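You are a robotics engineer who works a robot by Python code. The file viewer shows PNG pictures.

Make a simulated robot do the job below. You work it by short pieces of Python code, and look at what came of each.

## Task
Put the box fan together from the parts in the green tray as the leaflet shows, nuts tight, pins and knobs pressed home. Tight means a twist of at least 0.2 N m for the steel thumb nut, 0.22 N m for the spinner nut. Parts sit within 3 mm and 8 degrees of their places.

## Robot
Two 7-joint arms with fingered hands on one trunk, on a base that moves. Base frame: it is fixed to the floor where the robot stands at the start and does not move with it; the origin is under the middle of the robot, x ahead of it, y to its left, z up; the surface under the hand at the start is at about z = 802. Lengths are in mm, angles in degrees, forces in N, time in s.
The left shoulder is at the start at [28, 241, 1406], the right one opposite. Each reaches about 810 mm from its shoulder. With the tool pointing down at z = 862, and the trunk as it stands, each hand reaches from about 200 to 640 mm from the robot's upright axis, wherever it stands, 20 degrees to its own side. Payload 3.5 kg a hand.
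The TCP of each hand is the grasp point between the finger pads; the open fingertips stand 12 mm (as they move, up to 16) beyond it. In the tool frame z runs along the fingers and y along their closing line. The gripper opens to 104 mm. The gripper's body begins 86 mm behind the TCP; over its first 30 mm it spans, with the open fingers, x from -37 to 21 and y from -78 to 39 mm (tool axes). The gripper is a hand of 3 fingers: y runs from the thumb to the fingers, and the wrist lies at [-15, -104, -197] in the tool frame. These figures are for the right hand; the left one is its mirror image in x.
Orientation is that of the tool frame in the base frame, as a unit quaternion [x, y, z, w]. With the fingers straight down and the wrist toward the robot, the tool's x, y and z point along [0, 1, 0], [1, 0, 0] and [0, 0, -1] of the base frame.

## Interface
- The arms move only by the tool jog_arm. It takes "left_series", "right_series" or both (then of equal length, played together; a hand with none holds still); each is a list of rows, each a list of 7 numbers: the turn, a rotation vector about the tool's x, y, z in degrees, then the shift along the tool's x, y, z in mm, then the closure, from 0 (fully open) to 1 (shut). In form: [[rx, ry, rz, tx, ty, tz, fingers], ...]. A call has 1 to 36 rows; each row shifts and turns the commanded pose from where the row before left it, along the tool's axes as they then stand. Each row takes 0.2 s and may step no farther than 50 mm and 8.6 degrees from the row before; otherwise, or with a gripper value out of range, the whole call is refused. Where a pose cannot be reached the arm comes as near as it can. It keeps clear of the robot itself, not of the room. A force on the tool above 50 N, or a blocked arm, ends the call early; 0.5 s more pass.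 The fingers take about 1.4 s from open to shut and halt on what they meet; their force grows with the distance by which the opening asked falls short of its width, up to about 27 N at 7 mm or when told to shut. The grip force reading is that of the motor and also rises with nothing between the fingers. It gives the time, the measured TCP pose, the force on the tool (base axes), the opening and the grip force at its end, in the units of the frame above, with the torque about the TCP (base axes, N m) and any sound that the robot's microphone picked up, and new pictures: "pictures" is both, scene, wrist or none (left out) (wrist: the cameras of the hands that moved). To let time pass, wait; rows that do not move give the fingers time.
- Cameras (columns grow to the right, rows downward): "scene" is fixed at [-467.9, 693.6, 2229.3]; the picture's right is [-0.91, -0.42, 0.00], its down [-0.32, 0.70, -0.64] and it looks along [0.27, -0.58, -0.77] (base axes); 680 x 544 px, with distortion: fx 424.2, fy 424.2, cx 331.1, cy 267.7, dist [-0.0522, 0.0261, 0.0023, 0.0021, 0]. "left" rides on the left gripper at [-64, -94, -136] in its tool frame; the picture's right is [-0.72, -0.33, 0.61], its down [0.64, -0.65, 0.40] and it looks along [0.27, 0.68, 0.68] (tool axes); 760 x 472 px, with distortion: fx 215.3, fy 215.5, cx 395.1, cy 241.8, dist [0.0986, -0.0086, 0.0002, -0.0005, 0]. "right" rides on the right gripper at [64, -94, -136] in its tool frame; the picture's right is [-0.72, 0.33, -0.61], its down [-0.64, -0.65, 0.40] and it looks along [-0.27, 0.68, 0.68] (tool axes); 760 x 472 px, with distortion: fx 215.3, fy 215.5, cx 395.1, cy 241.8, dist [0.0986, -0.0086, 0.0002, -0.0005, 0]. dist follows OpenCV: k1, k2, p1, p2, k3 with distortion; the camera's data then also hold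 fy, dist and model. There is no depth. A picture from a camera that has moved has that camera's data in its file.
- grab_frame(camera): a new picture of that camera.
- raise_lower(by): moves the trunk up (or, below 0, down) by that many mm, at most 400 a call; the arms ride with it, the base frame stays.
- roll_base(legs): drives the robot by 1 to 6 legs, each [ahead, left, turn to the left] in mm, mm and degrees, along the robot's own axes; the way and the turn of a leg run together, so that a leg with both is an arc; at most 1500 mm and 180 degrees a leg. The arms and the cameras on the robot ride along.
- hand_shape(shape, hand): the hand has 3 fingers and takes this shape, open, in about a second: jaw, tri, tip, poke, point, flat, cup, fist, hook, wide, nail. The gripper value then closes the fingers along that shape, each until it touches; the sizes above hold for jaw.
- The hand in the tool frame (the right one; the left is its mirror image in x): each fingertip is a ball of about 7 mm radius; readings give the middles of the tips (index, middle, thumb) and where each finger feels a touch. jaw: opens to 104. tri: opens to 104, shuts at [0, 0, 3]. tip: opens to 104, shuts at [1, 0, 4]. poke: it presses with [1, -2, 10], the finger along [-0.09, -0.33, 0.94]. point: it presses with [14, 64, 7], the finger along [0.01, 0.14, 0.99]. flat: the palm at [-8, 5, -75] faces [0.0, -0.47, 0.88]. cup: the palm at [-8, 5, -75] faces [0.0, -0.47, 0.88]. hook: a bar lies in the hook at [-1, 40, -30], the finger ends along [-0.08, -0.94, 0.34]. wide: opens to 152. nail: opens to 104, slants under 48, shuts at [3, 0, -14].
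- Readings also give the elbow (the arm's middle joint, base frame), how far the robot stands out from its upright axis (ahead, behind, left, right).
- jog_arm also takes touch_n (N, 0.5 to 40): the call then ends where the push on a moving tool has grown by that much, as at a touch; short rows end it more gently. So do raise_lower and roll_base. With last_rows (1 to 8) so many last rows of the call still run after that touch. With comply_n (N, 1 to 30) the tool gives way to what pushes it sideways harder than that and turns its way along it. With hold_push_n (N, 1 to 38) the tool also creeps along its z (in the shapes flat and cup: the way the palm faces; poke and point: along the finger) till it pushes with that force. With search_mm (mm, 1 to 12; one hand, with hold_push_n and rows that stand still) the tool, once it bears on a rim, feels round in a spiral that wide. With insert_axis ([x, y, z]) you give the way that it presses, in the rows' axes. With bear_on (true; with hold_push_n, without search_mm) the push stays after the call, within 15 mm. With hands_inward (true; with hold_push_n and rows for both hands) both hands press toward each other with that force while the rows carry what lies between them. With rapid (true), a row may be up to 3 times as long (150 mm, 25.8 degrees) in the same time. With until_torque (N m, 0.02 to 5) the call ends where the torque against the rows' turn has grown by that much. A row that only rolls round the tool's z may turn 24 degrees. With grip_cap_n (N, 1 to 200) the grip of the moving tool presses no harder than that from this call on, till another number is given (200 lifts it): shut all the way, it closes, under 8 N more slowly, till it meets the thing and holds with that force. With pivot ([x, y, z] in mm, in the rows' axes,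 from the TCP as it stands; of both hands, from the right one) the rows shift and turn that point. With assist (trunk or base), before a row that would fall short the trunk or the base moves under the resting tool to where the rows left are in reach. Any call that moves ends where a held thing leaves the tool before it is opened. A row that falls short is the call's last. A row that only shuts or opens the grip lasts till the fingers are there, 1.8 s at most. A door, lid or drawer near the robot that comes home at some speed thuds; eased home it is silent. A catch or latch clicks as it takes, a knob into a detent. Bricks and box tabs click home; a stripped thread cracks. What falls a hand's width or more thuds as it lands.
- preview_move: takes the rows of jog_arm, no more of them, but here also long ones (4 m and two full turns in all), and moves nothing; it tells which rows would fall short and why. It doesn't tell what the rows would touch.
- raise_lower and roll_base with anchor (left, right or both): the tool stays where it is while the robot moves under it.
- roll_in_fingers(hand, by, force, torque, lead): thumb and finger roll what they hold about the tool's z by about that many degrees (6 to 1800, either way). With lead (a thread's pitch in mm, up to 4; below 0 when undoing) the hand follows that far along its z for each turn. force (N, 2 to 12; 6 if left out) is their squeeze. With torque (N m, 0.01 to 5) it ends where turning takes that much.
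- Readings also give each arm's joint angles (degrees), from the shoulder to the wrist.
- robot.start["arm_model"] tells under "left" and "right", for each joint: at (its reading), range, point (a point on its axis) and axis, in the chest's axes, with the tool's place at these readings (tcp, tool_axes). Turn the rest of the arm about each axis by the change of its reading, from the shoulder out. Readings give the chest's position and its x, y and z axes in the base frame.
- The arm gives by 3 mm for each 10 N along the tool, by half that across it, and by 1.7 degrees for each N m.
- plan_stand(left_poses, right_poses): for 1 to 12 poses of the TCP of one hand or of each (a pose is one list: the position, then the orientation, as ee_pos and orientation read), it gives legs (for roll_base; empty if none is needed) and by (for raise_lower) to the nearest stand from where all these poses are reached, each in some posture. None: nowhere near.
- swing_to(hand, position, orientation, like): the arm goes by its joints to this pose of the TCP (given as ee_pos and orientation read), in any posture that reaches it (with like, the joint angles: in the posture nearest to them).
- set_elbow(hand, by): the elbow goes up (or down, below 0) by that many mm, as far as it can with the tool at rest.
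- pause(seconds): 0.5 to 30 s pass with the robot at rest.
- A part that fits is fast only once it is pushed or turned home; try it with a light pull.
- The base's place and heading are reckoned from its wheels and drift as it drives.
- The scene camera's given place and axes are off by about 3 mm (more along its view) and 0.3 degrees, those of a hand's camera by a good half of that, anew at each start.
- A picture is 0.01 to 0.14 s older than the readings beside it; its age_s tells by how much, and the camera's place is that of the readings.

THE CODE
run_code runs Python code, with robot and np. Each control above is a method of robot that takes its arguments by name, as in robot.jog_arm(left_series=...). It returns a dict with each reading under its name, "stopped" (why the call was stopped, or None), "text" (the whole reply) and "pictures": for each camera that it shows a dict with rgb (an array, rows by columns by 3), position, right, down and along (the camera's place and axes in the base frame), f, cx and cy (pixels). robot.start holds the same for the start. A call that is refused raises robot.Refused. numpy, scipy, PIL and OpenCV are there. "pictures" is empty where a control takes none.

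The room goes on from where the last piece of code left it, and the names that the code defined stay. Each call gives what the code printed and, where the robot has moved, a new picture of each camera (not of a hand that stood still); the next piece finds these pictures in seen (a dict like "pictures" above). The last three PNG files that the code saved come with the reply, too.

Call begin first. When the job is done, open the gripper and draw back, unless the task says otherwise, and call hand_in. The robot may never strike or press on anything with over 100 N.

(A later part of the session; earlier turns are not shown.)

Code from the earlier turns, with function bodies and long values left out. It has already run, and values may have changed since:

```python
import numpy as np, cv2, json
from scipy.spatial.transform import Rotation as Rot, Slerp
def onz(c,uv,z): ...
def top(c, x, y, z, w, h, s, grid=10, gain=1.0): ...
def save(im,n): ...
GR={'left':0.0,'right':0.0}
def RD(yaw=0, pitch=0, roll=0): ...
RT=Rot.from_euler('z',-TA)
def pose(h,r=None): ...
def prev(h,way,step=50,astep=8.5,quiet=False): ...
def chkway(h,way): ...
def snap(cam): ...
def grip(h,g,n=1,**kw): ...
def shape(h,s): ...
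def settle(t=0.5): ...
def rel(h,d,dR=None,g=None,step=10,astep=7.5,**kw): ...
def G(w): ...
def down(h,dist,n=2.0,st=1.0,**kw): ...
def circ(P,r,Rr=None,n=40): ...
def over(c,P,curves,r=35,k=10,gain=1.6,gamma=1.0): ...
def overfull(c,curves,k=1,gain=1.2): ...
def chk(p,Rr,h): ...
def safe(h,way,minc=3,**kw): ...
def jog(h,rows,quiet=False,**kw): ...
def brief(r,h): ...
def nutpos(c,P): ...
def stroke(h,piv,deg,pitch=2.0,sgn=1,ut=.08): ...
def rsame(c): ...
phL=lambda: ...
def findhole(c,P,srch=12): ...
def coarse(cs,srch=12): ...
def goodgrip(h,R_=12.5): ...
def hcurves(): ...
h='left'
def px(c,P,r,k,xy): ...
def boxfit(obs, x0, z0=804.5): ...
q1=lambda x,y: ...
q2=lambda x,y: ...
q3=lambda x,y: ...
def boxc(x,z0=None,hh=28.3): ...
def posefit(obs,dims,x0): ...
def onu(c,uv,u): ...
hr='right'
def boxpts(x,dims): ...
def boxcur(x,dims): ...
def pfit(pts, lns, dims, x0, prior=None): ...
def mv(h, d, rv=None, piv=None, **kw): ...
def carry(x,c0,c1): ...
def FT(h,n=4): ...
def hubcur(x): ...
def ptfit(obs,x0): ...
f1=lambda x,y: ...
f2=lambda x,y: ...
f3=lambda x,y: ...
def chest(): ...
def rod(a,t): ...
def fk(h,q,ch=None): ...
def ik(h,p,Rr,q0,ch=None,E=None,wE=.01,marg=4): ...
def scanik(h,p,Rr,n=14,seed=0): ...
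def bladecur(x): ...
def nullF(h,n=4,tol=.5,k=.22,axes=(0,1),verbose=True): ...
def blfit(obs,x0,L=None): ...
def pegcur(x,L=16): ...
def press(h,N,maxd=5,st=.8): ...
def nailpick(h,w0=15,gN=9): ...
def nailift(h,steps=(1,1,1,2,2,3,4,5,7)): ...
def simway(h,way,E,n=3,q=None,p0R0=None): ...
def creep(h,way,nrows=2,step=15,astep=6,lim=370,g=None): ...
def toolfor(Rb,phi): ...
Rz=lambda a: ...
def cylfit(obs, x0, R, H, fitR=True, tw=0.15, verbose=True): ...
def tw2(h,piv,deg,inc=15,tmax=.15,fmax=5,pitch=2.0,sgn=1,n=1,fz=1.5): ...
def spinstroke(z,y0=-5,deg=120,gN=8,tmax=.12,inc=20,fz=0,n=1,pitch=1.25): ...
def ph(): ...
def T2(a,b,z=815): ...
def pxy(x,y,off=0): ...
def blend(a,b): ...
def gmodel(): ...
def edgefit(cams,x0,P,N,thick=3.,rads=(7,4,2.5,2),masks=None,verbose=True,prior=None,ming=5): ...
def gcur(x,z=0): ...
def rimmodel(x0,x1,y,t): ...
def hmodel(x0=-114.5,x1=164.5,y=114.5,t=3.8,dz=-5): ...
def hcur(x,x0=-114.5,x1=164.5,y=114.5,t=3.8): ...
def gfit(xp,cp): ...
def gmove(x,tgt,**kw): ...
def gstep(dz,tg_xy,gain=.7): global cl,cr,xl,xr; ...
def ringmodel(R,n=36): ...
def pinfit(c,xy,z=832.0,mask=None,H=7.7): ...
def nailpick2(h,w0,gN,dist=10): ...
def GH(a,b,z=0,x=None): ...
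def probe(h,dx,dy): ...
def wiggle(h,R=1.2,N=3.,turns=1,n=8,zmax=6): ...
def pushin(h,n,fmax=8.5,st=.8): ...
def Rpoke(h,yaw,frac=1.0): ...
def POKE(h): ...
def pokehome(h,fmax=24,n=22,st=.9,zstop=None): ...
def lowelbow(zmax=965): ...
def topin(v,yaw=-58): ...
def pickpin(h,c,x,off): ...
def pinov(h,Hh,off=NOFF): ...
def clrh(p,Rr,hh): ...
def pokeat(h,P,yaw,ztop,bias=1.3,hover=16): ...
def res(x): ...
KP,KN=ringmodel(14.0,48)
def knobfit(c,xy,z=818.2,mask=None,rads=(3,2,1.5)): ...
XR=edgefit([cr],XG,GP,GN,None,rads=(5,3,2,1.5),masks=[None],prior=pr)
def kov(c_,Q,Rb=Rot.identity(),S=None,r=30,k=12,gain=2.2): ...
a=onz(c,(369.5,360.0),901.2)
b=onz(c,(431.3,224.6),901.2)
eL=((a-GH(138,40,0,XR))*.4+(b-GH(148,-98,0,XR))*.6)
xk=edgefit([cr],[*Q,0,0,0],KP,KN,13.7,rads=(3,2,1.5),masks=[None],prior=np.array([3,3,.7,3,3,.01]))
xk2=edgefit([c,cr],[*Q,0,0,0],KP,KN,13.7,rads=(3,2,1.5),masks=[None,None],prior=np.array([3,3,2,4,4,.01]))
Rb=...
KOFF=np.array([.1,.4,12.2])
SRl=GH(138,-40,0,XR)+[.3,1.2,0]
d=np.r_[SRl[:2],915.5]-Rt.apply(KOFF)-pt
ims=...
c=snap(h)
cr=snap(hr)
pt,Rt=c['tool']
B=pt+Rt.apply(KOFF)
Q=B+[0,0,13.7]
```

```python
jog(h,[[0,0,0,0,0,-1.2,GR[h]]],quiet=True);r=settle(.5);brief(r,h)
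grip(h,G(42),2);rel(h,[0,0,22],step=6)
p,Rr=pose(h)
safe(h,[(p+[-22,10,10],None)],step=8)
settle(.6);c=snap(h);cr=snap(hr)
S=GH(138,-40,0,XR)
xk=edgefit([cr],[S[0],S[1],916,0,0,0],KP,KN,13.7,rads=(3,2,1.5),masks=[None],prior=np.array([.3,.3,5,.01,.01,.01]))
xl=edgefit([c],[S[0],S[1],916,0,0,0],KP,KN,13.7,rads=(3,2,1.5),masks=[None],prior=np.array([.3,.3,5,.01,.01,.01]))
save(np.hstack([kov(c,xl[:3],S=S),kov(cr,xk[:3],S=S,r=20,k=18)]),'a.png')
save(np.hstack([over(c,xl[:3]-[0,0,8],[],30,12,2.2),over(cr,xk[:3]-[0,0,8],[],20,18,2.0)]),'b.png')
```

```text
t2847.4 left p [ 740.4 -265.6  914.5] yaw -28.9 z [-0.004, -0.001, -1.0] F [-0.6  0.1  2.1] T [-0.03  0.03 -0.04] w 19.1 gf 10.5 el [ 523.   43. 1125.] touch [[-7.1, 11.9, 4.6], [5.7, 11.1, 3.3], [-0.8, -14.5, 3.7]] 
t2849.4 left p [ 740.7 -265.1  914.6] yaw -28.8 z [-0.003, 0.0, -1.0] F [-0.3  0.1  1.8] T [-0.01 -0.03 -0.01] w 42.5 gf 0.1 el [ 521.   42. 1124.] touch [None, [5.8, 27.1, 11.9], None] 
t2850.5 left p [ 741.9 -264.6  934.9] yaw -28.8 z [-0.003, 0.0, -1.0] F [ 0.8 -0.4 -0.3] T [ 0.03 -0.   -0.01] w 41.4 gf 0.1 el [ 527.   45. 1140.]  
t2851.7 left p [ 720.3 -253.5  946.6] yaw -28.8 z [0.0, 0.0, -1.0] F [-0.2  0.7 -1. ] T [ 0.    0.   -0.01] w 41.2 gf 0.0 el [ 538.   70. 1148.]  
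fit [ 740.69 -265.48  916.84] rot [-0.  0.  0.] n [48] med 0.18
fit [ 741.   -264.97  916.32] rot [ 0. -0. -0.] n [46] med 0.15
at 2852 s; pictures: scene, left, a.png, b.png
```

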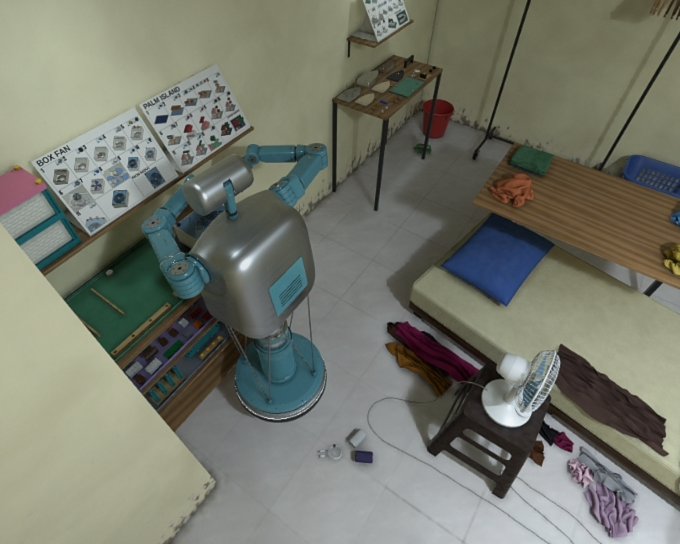

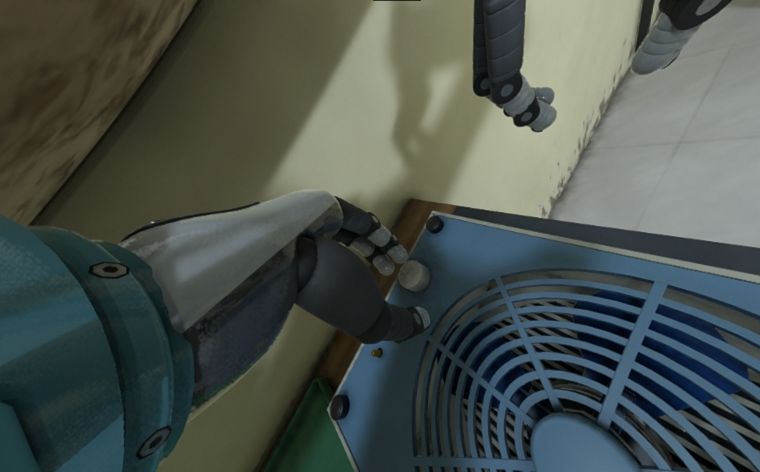

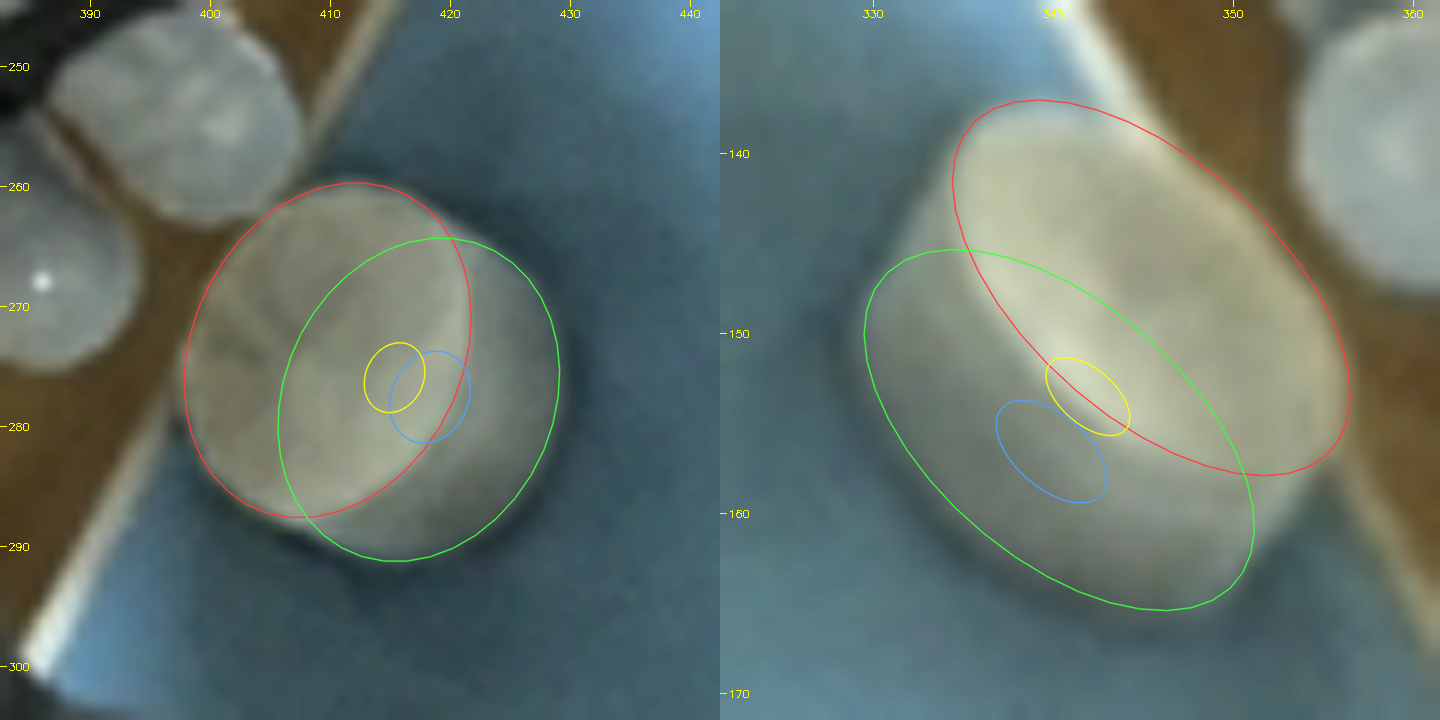

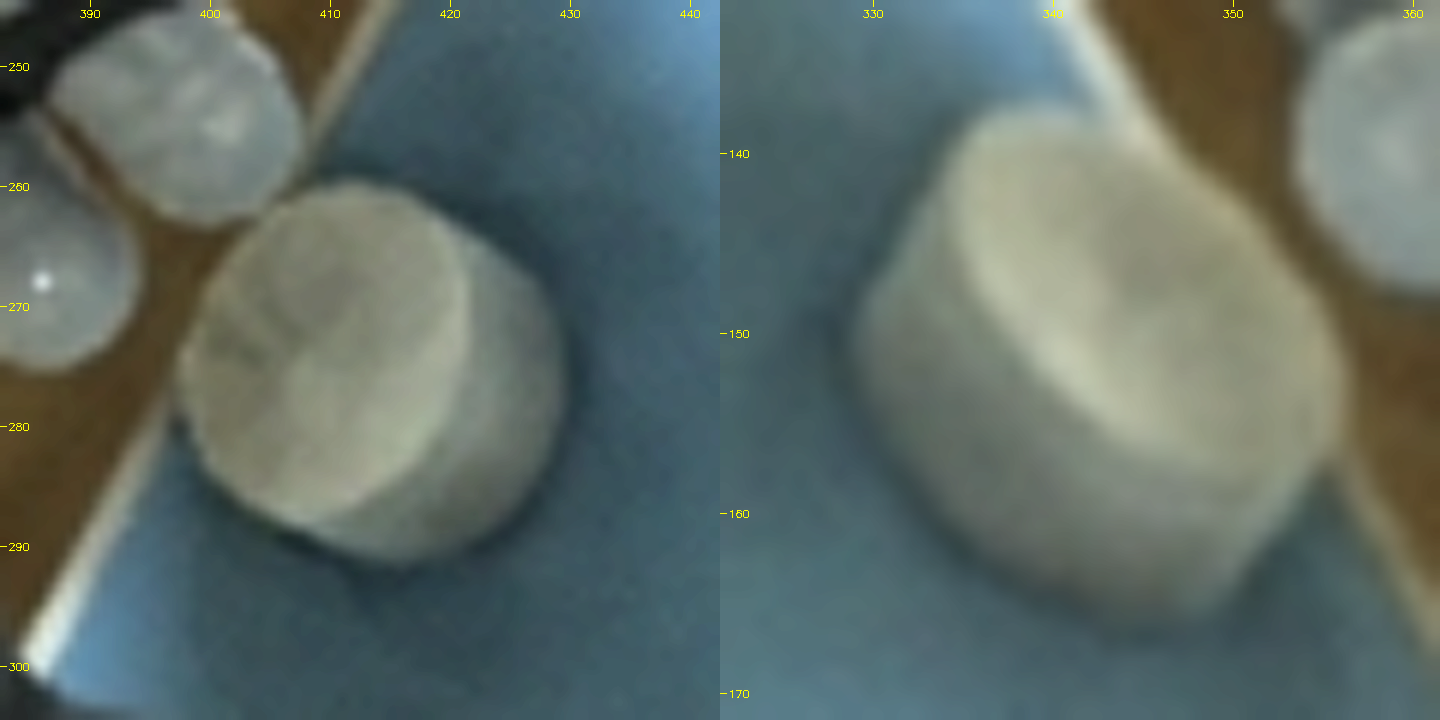

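```python
K1=np.array([740.8,-265.2]);cr0=cr
shape(h,'poke')
c=pokeat(h,K1,-32,916.5,bias=0.5)
save(over(c,np.r_[K1,915],[circ(np.r_[K1,916.5],14)],32,12,2.0),'a.png')
p,Rr=pose(h);e=(p+Rr.apply(POKE(h)))[:2]-K1;print(e)
if np.hypot(*e)<3:
    down(h,9,2.5,.8);hist=pokehome(h,fmax=8,n=10)
    c=snap(h);save(over(c,np.r_[K1,915],[circ(np.r_[K1,916.5],14)],32,12,2.0),'b.png')
```

```text
t2855.8 left p [ 741.9 -264.2  943.2] yaw -31.2 z [0.232, -0.25, -0.94] F [-0.2  0.6  0.3] T [-0.    0.01 -0.03] w 0.0 gf 0.1 el [ 546.  121. 1111.]  
[ -0.81   1.12 -11.23]
t2856.7 left p [ 739.2 -263.2  931.6] yaw -31.2 z [0.235, -0.248, -0.94] F [0.3 1.2 0.6] T [-0.01 -0.    0.  ] w 0.0 gf 0.0 el [ 546.  119. 1111.]  
  tips [[-1.9, 0.8, 2.6], [9.2, -3.3, -48.0], [-5.6, -2.5, -41.6]]
[-1.38 -0.23]
    !! heard: snap
t2859.9 left p [ 741.7 -263.2  925.9] yaw -31.2 z [0.235, -0.248, -0.94] F [ 1.1 -0.2  1.9] T [-0.   -0.04  0.03] w 0.0 gf 0.0 el [ 544.  117. 1103.] touch [[-2.2, 3.2, 11.1], None, None] STOP:stopped in row 10 (left hand): the force on the tool changed by as much as was asked; the commanded pose now l
  F [ 0.2 -0.2  2.3] tcp [ 741.1 -263.2  926.6] tip [ 739.2 -265.   924.8] [[-2.9, -2.2, 7.6], None, None]
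  F [-0.9  0.6  3.7] tcp [ 740.  -262.8  926.6] tip [ 740.7 -265.5  924.1] [[-1.6, 2.8, 9.6], None, None]
  F [-1.1  0.5  5.6] tcp [ 739.8 -262.6  926.5] tip [ 740.5 -265.3  924. ] [[-1.7, 2.6, 10.2], None, None]
  F [-1.2 -0.4  5.6] tcp [ 740.3 -262.7  926.5] tip [ 738.5 -265.2  924.1] [[-2.8, 3.6, 10.8], None, None]
  F [-0.6 -0.6  6.8] tcp [ 740.  -262.5  926.6] tip [ 740.6 -265.2  924.3] [[-2.6, 3.0, 9.7], None, None]
  F [-0.5  0.6  9. ] tcp [ 740.2 -262.6  926.7] tip [ 740.  -265.7  924.1] [[-0.5, 4.4, 10.8], None, None]
at 2866 s; pictures: scene, left, a.png, b.png
```

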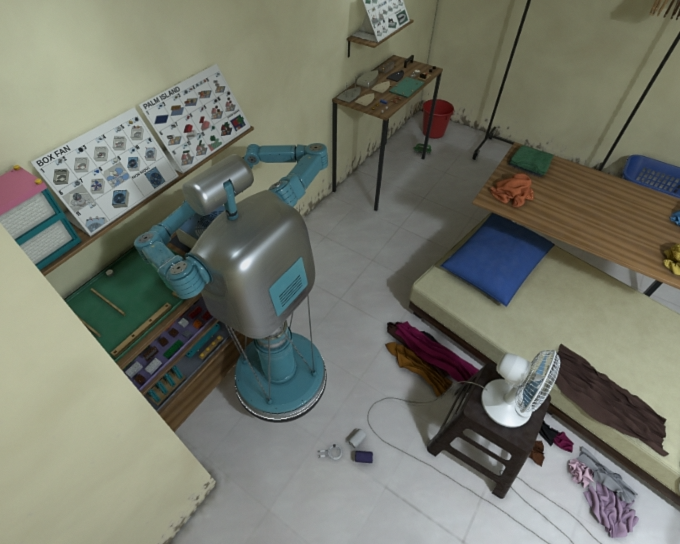

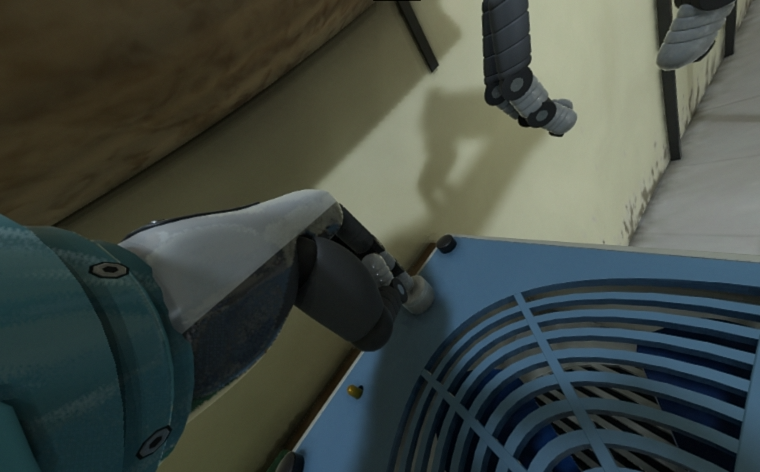

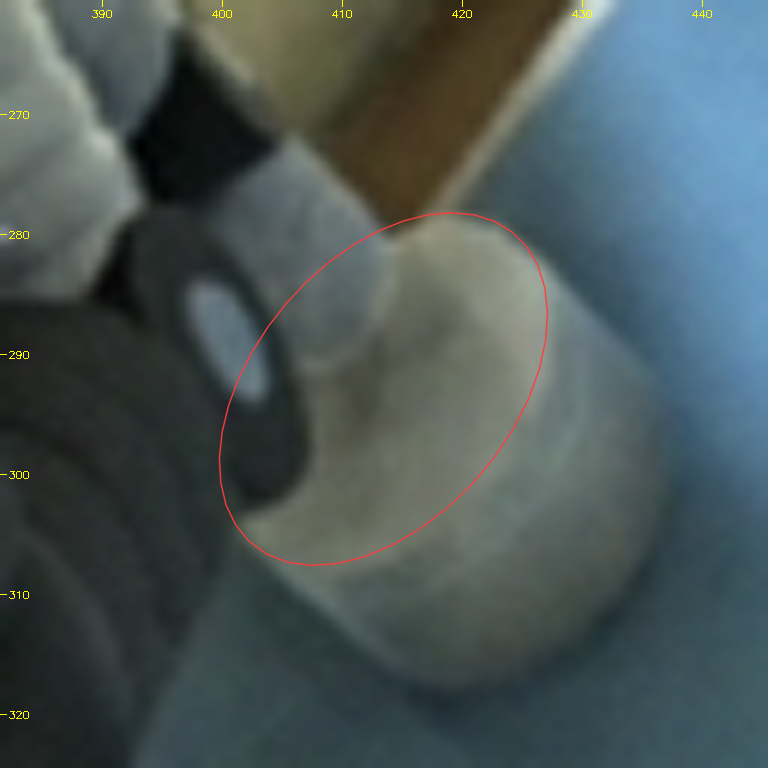

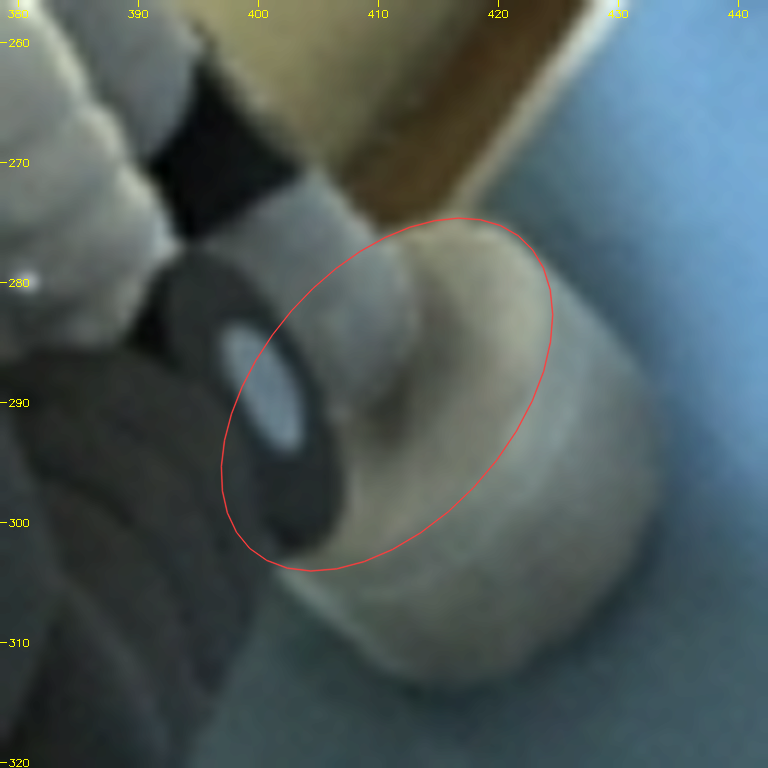

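```python
hist=pokehome(h,fmax=15,n=10)
rel(h,[0,0,14],step=3,quiet=True);rel(h,[-10,4,18],step=8)
settle(.6);c=snap(h);cr=snap(hr)
xk=edgefit([cr],[S[0],S[1],916,0,0,0],KP,KN,13.7,rads=(3,2,1.5),masks=[None],prior=np.array([.3,.3,5,.01,.01,.01]))
save(np.hstack([over(cr0,xk[:3]-[0,0,8],[],20,18,2.0),over(cr,xk[:3]-[0,0,8],[],20,18,2.0)]),'b.png')
```

```text
F [0.7 0.1 9.5] tcp [ 740.1 -263.5  926.2] tip [ 740.2 -266.5  923.3] [[-1.6, 2.7, 10.9], None, None]
  F [-0.4  0.7 10.7] tcp [ 740.  -263.6  926.3] tip [ 740.2 -266.2  924.5] [[-0.7, 3.0, 10.3], None, None]
  F [-1.1  1.3 12.7] tcp [ 740.5 -263.   926. ] tip [ 741.8 -265.4  923.7] [[-1.3, 3.8, 10.2], None, None]
  F [-1.7  1.8 15.5] tcp [ 740.6 -263.2  928.1] tip [ 741.8 -265.6  925.8] [[-1.0, 3.6, 10.8], None, None]
t2873.4 left p [ 731.5 -260.   950.4] yaw -31.2 z [0.232, -0.25, -0.94] F [-0.2  0.8  0.2] T [ 0.02 -0.01  0.01] w 0.0 gf 0.0 el [ 550.  125. 1112.]  
fit [ 740.72 -265.9   917.49] rot [ 0. -0.  0.] n [46] med 0.17
at 2874 s; pictures: scene, left, b.png
```

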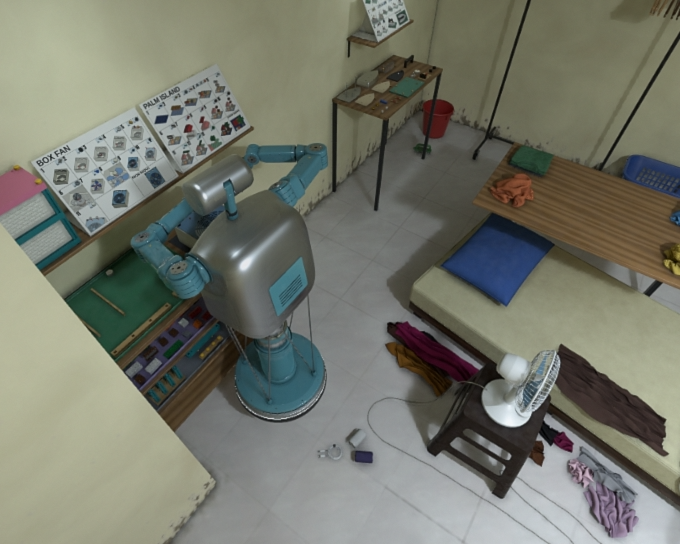

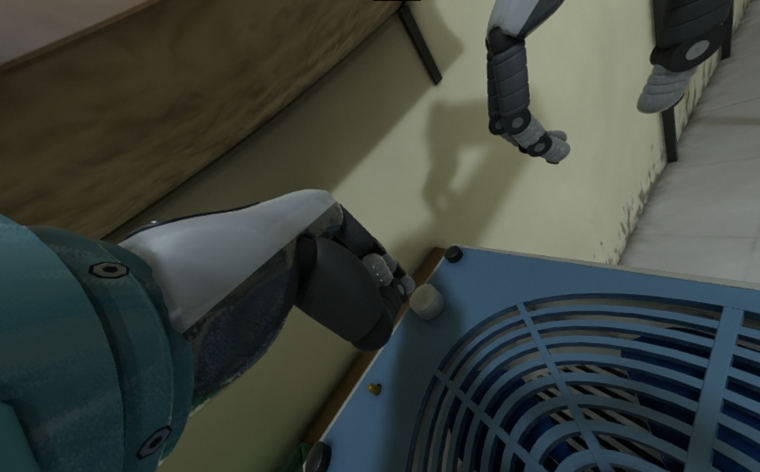

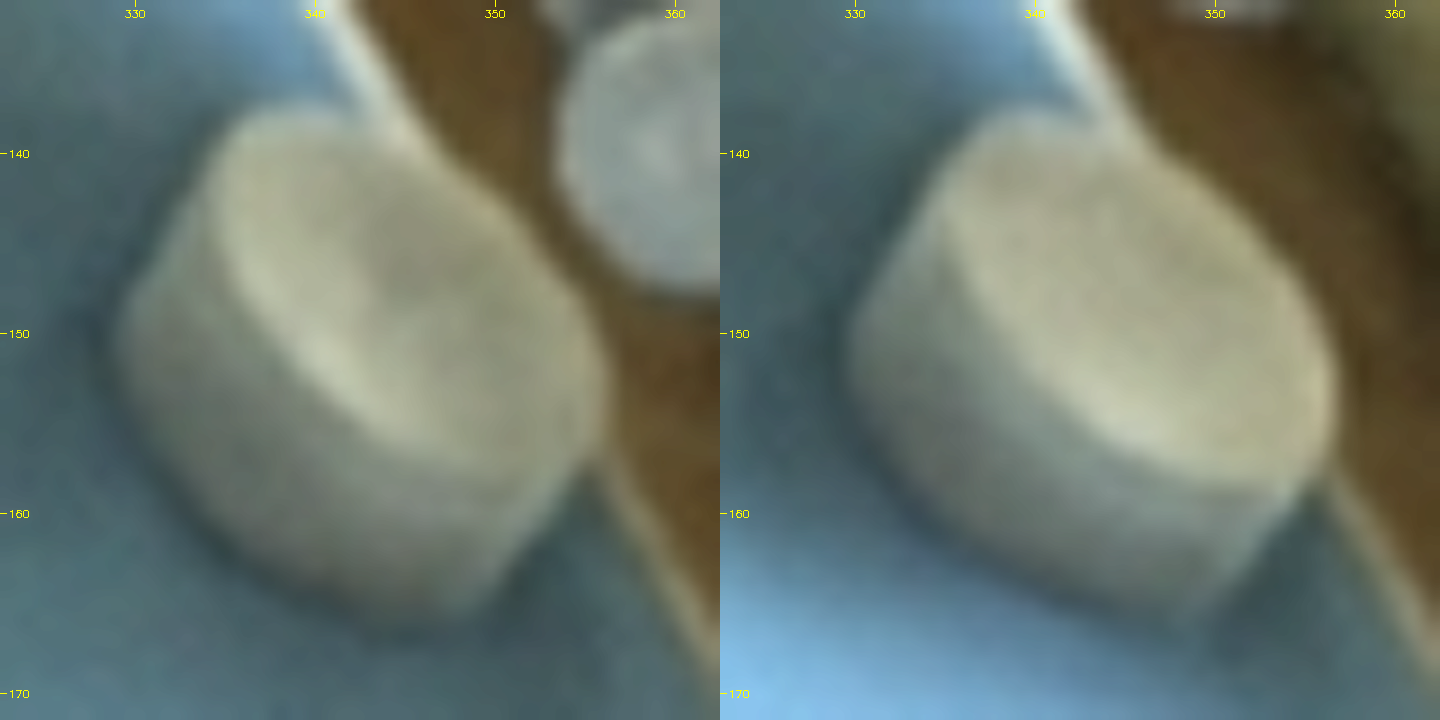

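```python
def pulltest(h,P,yaw,zt=916.5,N=2.8):
    Rq=RD(yaw)
    safe(h,[(np.r_[P+[-22,8],946],Rq)],step=8,astep=5)
    shape(h,'tri');grip(h,G(42),1,grip_cap_n=4,quiet=True)
    safe(h,[(np.r_[P,934],Rq)],step=8)
    settle(.5);c=snap(h);pt,Rt=c['tool']
    x=edgefit([c],[P[0],P[1],zt,0,0,0],KP,KN,13.7,rads=(3,2,1.5),masks=[None],prior=np.array([3,3,.02,.01,.01,.01]))
    assert np.hypot(*(x[:2]-P))<3
    d=np.r_[x[:2],916.3]-Rt.apply([.3,.2,0])-pt;print(d)
    rel(h,d,step=3)
    grip(h,1.0,4,grip_cap_n=4);nullF(h,3,tol=.8);grip(h,1.0,2,grip_cap_n=9);nullF(h,3,tol=.8)
    for i in range(10):
        jog(h,[[0,0,0,0,0,-.7,GR[h]]],quiet=True);r=settle(.5);F=RT.apply(r[h+'_mean force'])
        print('  F',F.round(1),pose(h)[0].round(1),r[h+'_grip_width'],r[h+'_grip_force'],r.get(h+'_touch'))
        if F[2]<-N: break
    return F,i
F,i=pulltest(h,K1,-30)
cr=snap(hr);save(np.hstack([over(cr0,xk[:3]-[0,0,8],[],20,18,2.0),over(cr,xk[:3]-[0,0,8],[],20,18,2.0)]),'b.png')
```

```text
t2875.5 left p [ 718.7 -257.3  944.5] yaw -29.7 z [0.002, 0.001, -1.0] F [-0.2  0.7  0.4] T [-0.    0.02  0.02] w 0.0 gf 0.1 el [ 539.   71. 1148.]  
t2879.6 left p [ 739.7 -264.9  933.5] yaw -30.3 z [0.004, 0.001, -1.0] F [-0.7  0.1 -0.2] T [ 0.01 -0.03  0.  ] w 43.0 gf 0.1 el [ 530.   51. 1146.]  
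fit [ 740.99 -265.59  916.5 ] rot [ 0. -0. -0.] n [48] med 0.15
[  0.58  -1.25 -18.05]
t2881.7 left p [ 740.6 -264.3  916.4] yaw -30.3 z [0.004, 0.001, -1.0] F [ 0.6  0.1 -0.1] T [ 0.01 -0.03  0.01] w 43.0 gf 0.2 el [ 524.   49. 1132.]  
t2883.5 left p [ 740.7 -264.1  916.5] yaw -30.3 z [0.004, 0.001, -1.0] F [ 0.1  0.  -0.1] T [-0.02 -0.   -0.05] w 24.0 gf 2.7 el [ 524.   49. 1132.] touch [[-6.5, 12.4, 2.5], [6.3, 11.2, 3.0], [0.0, -14.0, 2.8]] 
   F [ 0.8   0.29 -0.1 ] p [ 740.6 -264.2  916.5]
   F [ 0.85 -0.54  0.23] p [ 740.9 -264.2  916.5]
   F [0.88 0.02 0.19] p [ 741.  -264.2  916.4]
t2887.5 left p [ 742.3 -265.8  916.6] yaw -30.3 z [0.002, 0.001, -1.0] F [ 0.3  0.3 -0.3] T [ 0.03  0.02 -0.03] w 21.6 gf 9.1 el [ 522.   47. 1133.] touch [[-7.4, 12.2, 3.2], [6.5, 10.5, 2.7], [-1.2, -16.4, 2.8]] 
   F [-0.05  0.08  0.09] p [ 742.3 -265.9  916.6]
  F [0.2 0.1 0. ] [ 742.3 -265.8  917.1] 21.6 9.4 [[-6.8, 12.0, 3.0], [7.2, 9.9, 2.4], [0.2, -14.8, 3.3]]
  F [ 0.2 -0.2 -0.4] [ 742.4 -265.8  917. ] 21.6 9.4 [[-6.4, 12.1, 2.5], [6.9, 9.9, 3.1], [-1.8, -14.5, 2.3]]
  F [-0.5 -0.1 -2.5] [ 741.7 -265.9  916.9] 21.4 9.0 [[-6.5, 12.7, 4.4], [7.6, 10.0, 3.9], [-0.8, -15.6, 3.2]]
  F [-0.9  0.4 -3.5] [ 741.7 -266.   917.1] 21.0 9.2 [[-5.4, 11.8, 4.6], [7.7, 9.3, 4.0], [-0.2, -14.5, 3.0]]
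at 2892 s; pictures: scene, left, b.png
```

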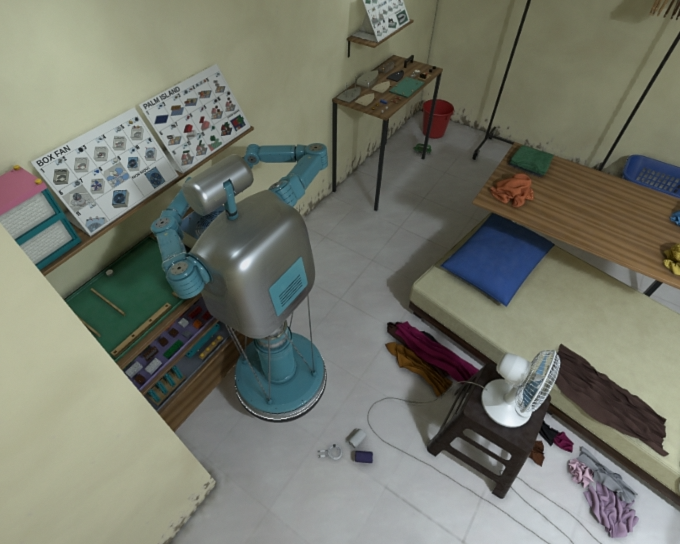

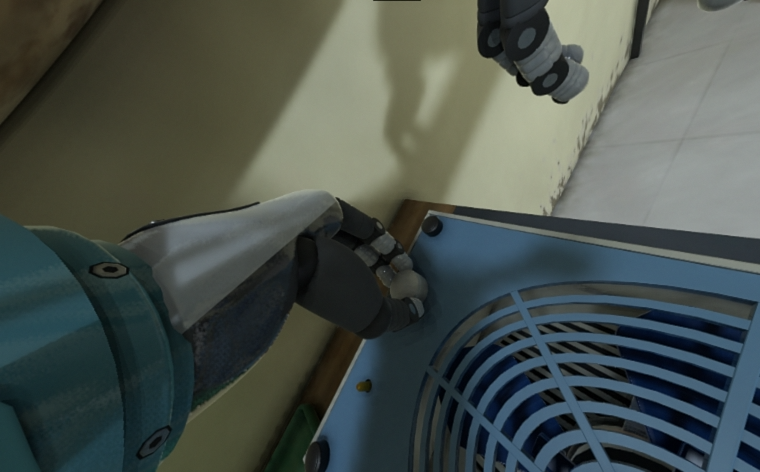

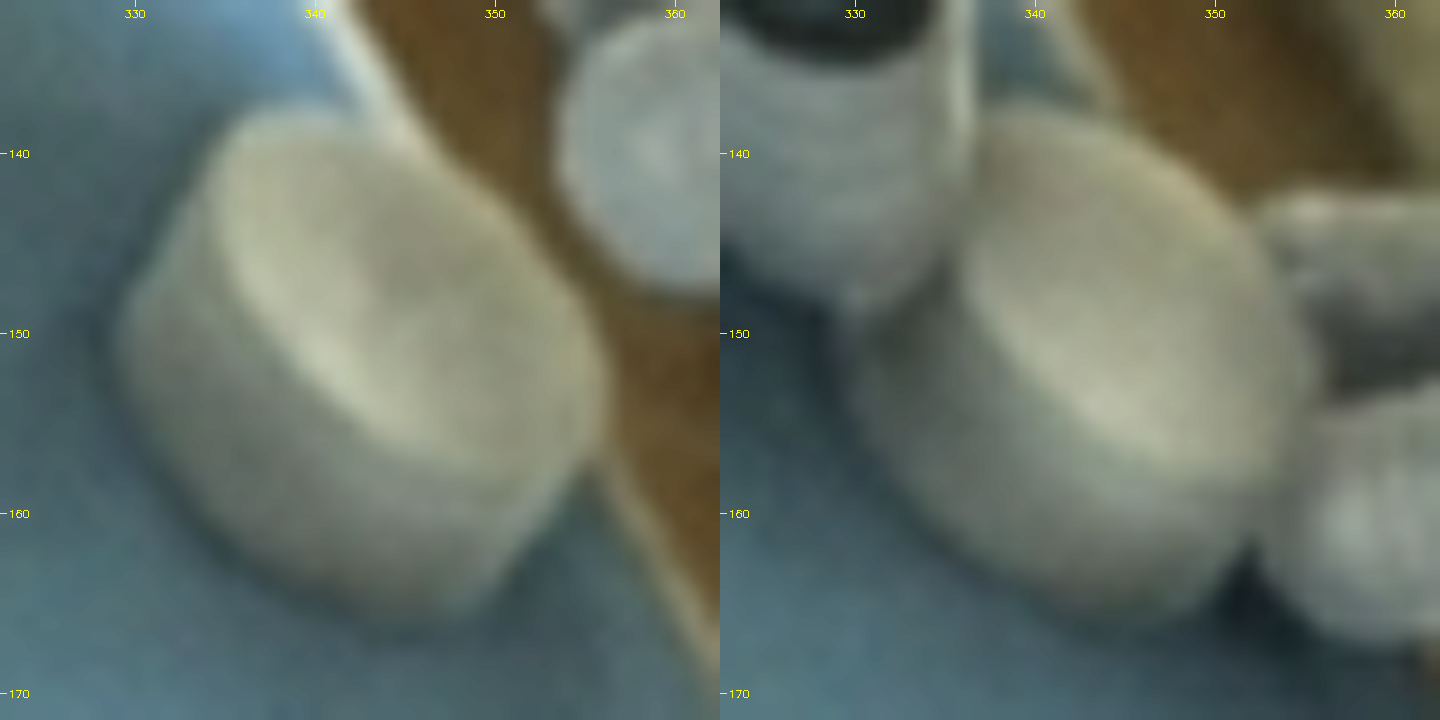

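```python
jog(h,[[0,0,0,0,0,.9,GR[h]]]*2,quiet=True);r=settle(.5);brief(r,h)
grip(h,G(42),2);rel(h,[0,0,20],step=6)
way=[((715,-240,946),RD(-29)),((660,-60,950),RD(-30))]
print(prev(h,way),chkway(h,way))
creep(h,way,4,20,7,378);lowelbow(975)
way=[((680,60,905),RD(-25)),((780,180,865),RD(-20))]
print(prev(h,way),chkway(h,way))
creep(h,way,4,16,6,372)
settle(.6);cK1=snap(h)
save(overfull(cK1,[circ(np.array([868,198,818.]),14)],2,1.6),'a.png')
```

```text
t2893.1 left p [ 742.  -265.6  916.8] yaw -30.3 z [0.004, 0.001, -1.0] F [ 0.  -0.6 -1.6] T [-0.05 -0.02 -0.04] w 20.6 gf 8.3 el [ 526.   46. 1136.] touch [[-6.4, 12.3, 3.9], [5.6, 10.7, 4.0], [-1.5, -14.8, 2.7]] 
t2894.6 left p [ 742.4 -265.2  917.6] yaw -30.3 z [0.004, 0.001, -1.0] F [ 0.1  0.1 -0.8] T [ 0.04  0.01 -0.02] w 41.7 gf 0.2 el [ 526.   46. 1136.]  
t2895.9 left p [ 740.7 -265.4  936.9] yaw -30.3 z [0.004, 0.001, -1.0] F [ 0.5 -0.4 -0.1] T [-0.01 -0.    0.02] w 41.9 gf 0.1 el [ 527.   50. 1145.]  
True 9.72820756344231
   [ 704. -204.  948.] el [ 557.  131. 1144.] [ 90.  -4. -88.  79.  50. -70.  59.]
   [ 682. -132.  948.] el [ 559.  210. 1144.] [ 90.  10. -88.  98.  50. -73.  62.]
   [661. -60. 951.] el [ 544.  280. 1147.] [ 90.  25. -88. 114.  50. -73.  63.]
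  elbow [478. 204. 976.]
True 17.370840759996625
   [668.  -8. 930.] el [461. 257. 974.] [ 48.  18. -43. 117.  29. -96.  28.]
   [678.  46. 910.] el [438. 296. 971.] [ 43.  25. -38. 118.  31. -91.  25.]
   [708.  93. 894.] el [428. 316. 974.] [ 41.  30. -34. 112.  35. -84.  20.]
   [743. 137. 879.] el [430. 332. 986.] [ 42.  32. -32. 103.  38. -78.  14.]
   [781. 181. 866.] el [441. 331. 991.] [ 45.  33. -30.  91.  41. -72.   7.]
at 2909 s; pictures: scene, left, a.png
```

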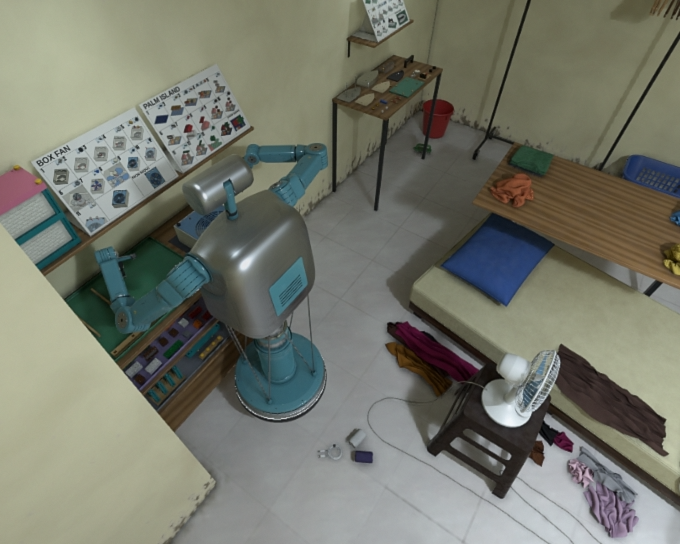

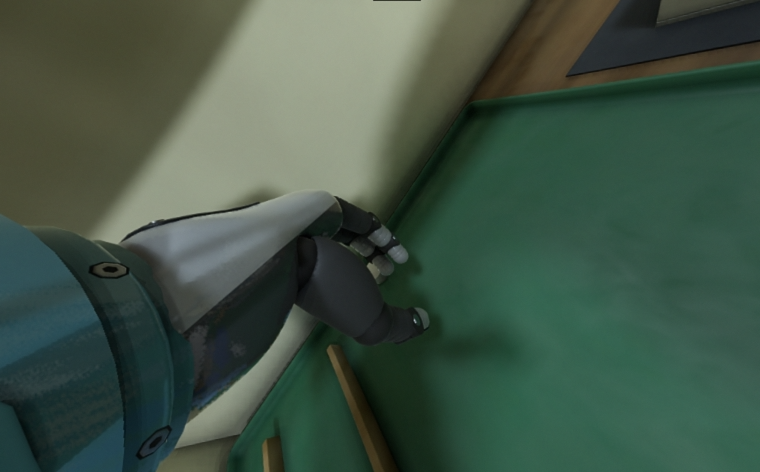

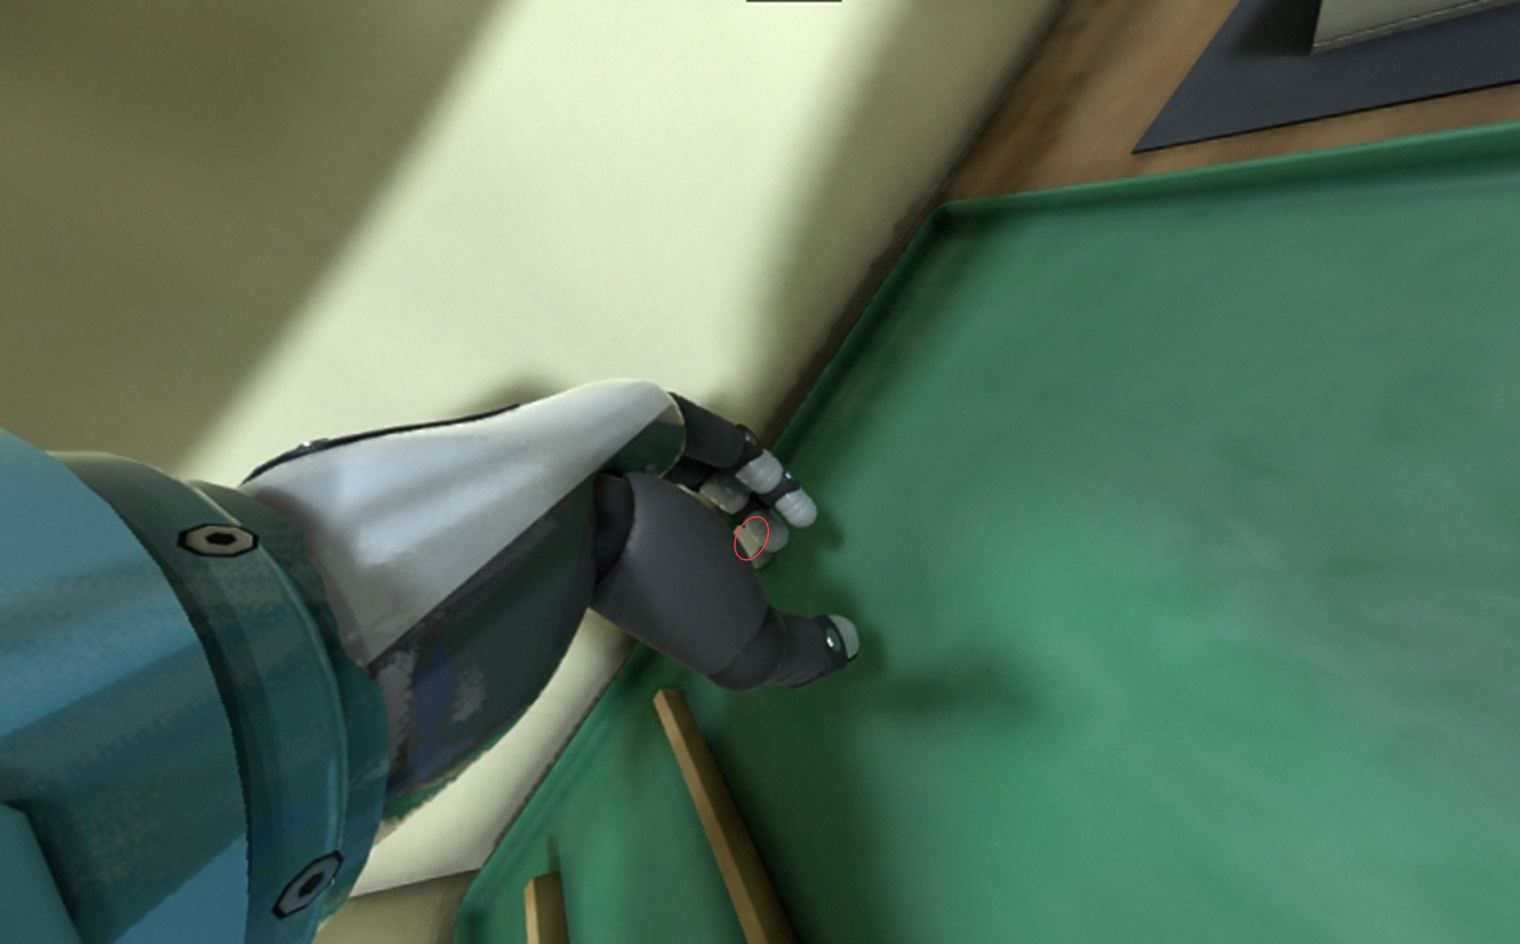

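```python
pT=np.array([741.7,-266,917.1]);RTt=RD(-30.3)
cv=[[pT+RTt.apply([-14,y,z]) for z in (10,-40,-110)] for y in (20,30,40,50,60)]
cv+=[[pT+RTt.apply([-14,y,z]) for y in (20,60)] for z in (-20,-40,-60,-80)]
save(over(cr,pT+RTt.apply([0,30,-50]),cv,70,7,1.4),'b.png')
way=[((805,235,858),RD(-25))]
print(prev(h,way),chkway(h,way))
creep(h,way,4,16,6,372)
settle(.6);cK1=snap(h)
save(top(cK1,860,200,812,200,160,5,10,1.8),'a.png')
```

```text
True 14.864002618114014
   [802. 234. 858.] el [ 443.  345. 1009.] [ 48.  35. -28.  78.  51. -67. -10.]
at 2911 s; pictures: scene, left, b.png, a.png
```

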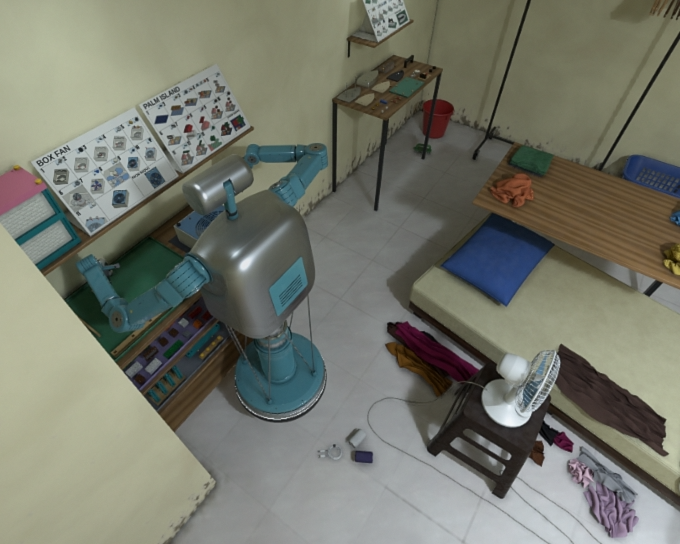

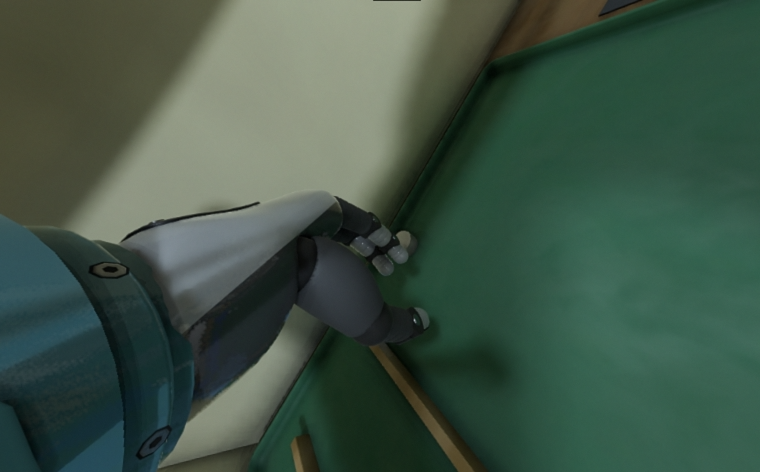

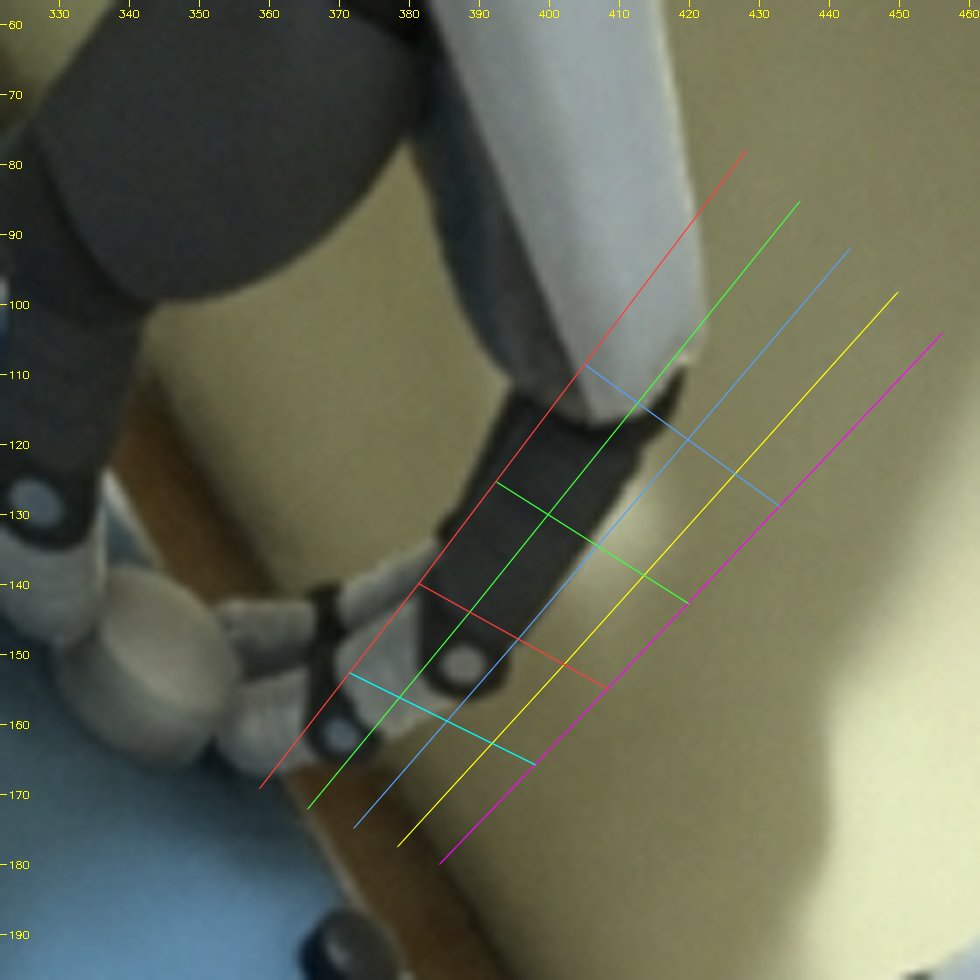

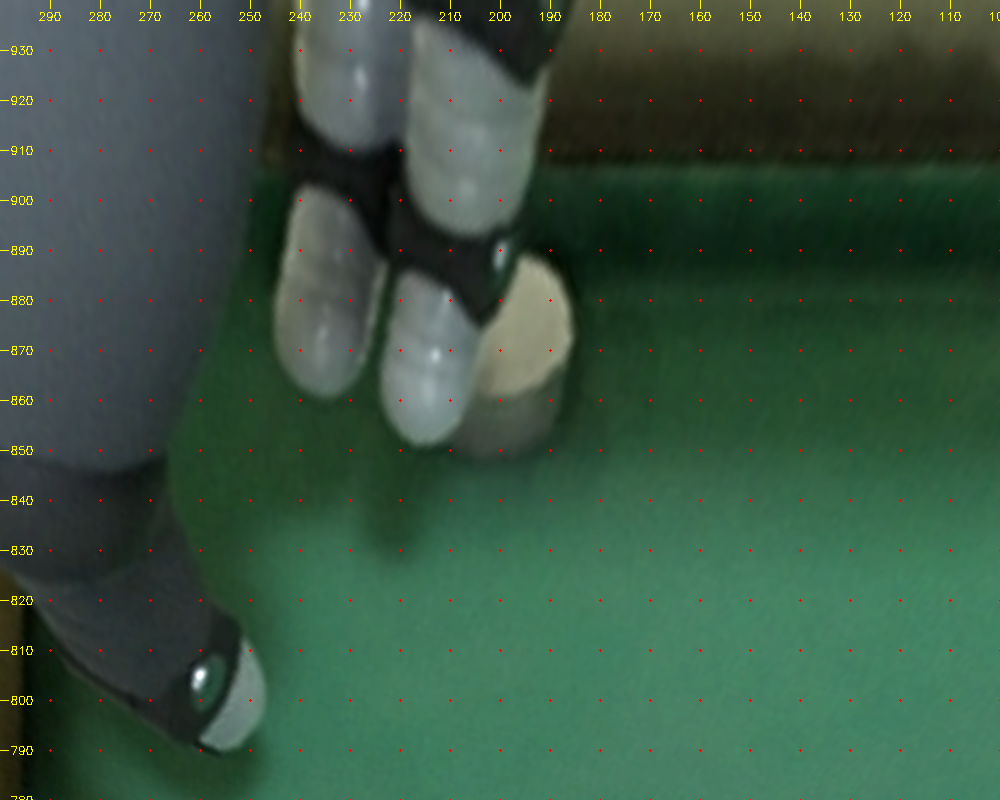

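```python
K2=np.array([869,200.7])
shape(h,'poke')
Rq=Rpoke(h,-15)
way=[(np.r_[K2+[-35,12],846]-Rq.apply(POKE(h)),Rq)]
print(prev(h,way+[(np.r_[K2,835]-Rq.apply(POKE(h)),Rq),(np.r_[K2,812]-Rq.apply(POKE(h)),Rq)]),chkway(h,way),chk(np.r_[K2,830]-Rq.apply(POKE(h)),Rq,h))
creep(h,way,3,10,5,372)
settle(.6);c=snap(h)
x=knobfit(c,K2)
save(over(c,x[:3],[circ(x[:3],14),circ(x[:3]-[0,0,13.7],14)],40,11,1.8),'a.png')
```

```text
True 20.12023806507885 -2.0734556571715075
   [822. 224. 857.] el [424. 341. 987.] [ 41.  34. -23.  81.  49. -54.  -6.]
   [834. 217. 855.] el [408. 332. 973.] [ 37.  32. -20.  83.  45. -45.  -2.]
fit [870.12 201.27 818.2 ] rot [ 0.  0. -0.] n [48] med 0.12
at 2915 s; pictures: scene, left, a.png
```

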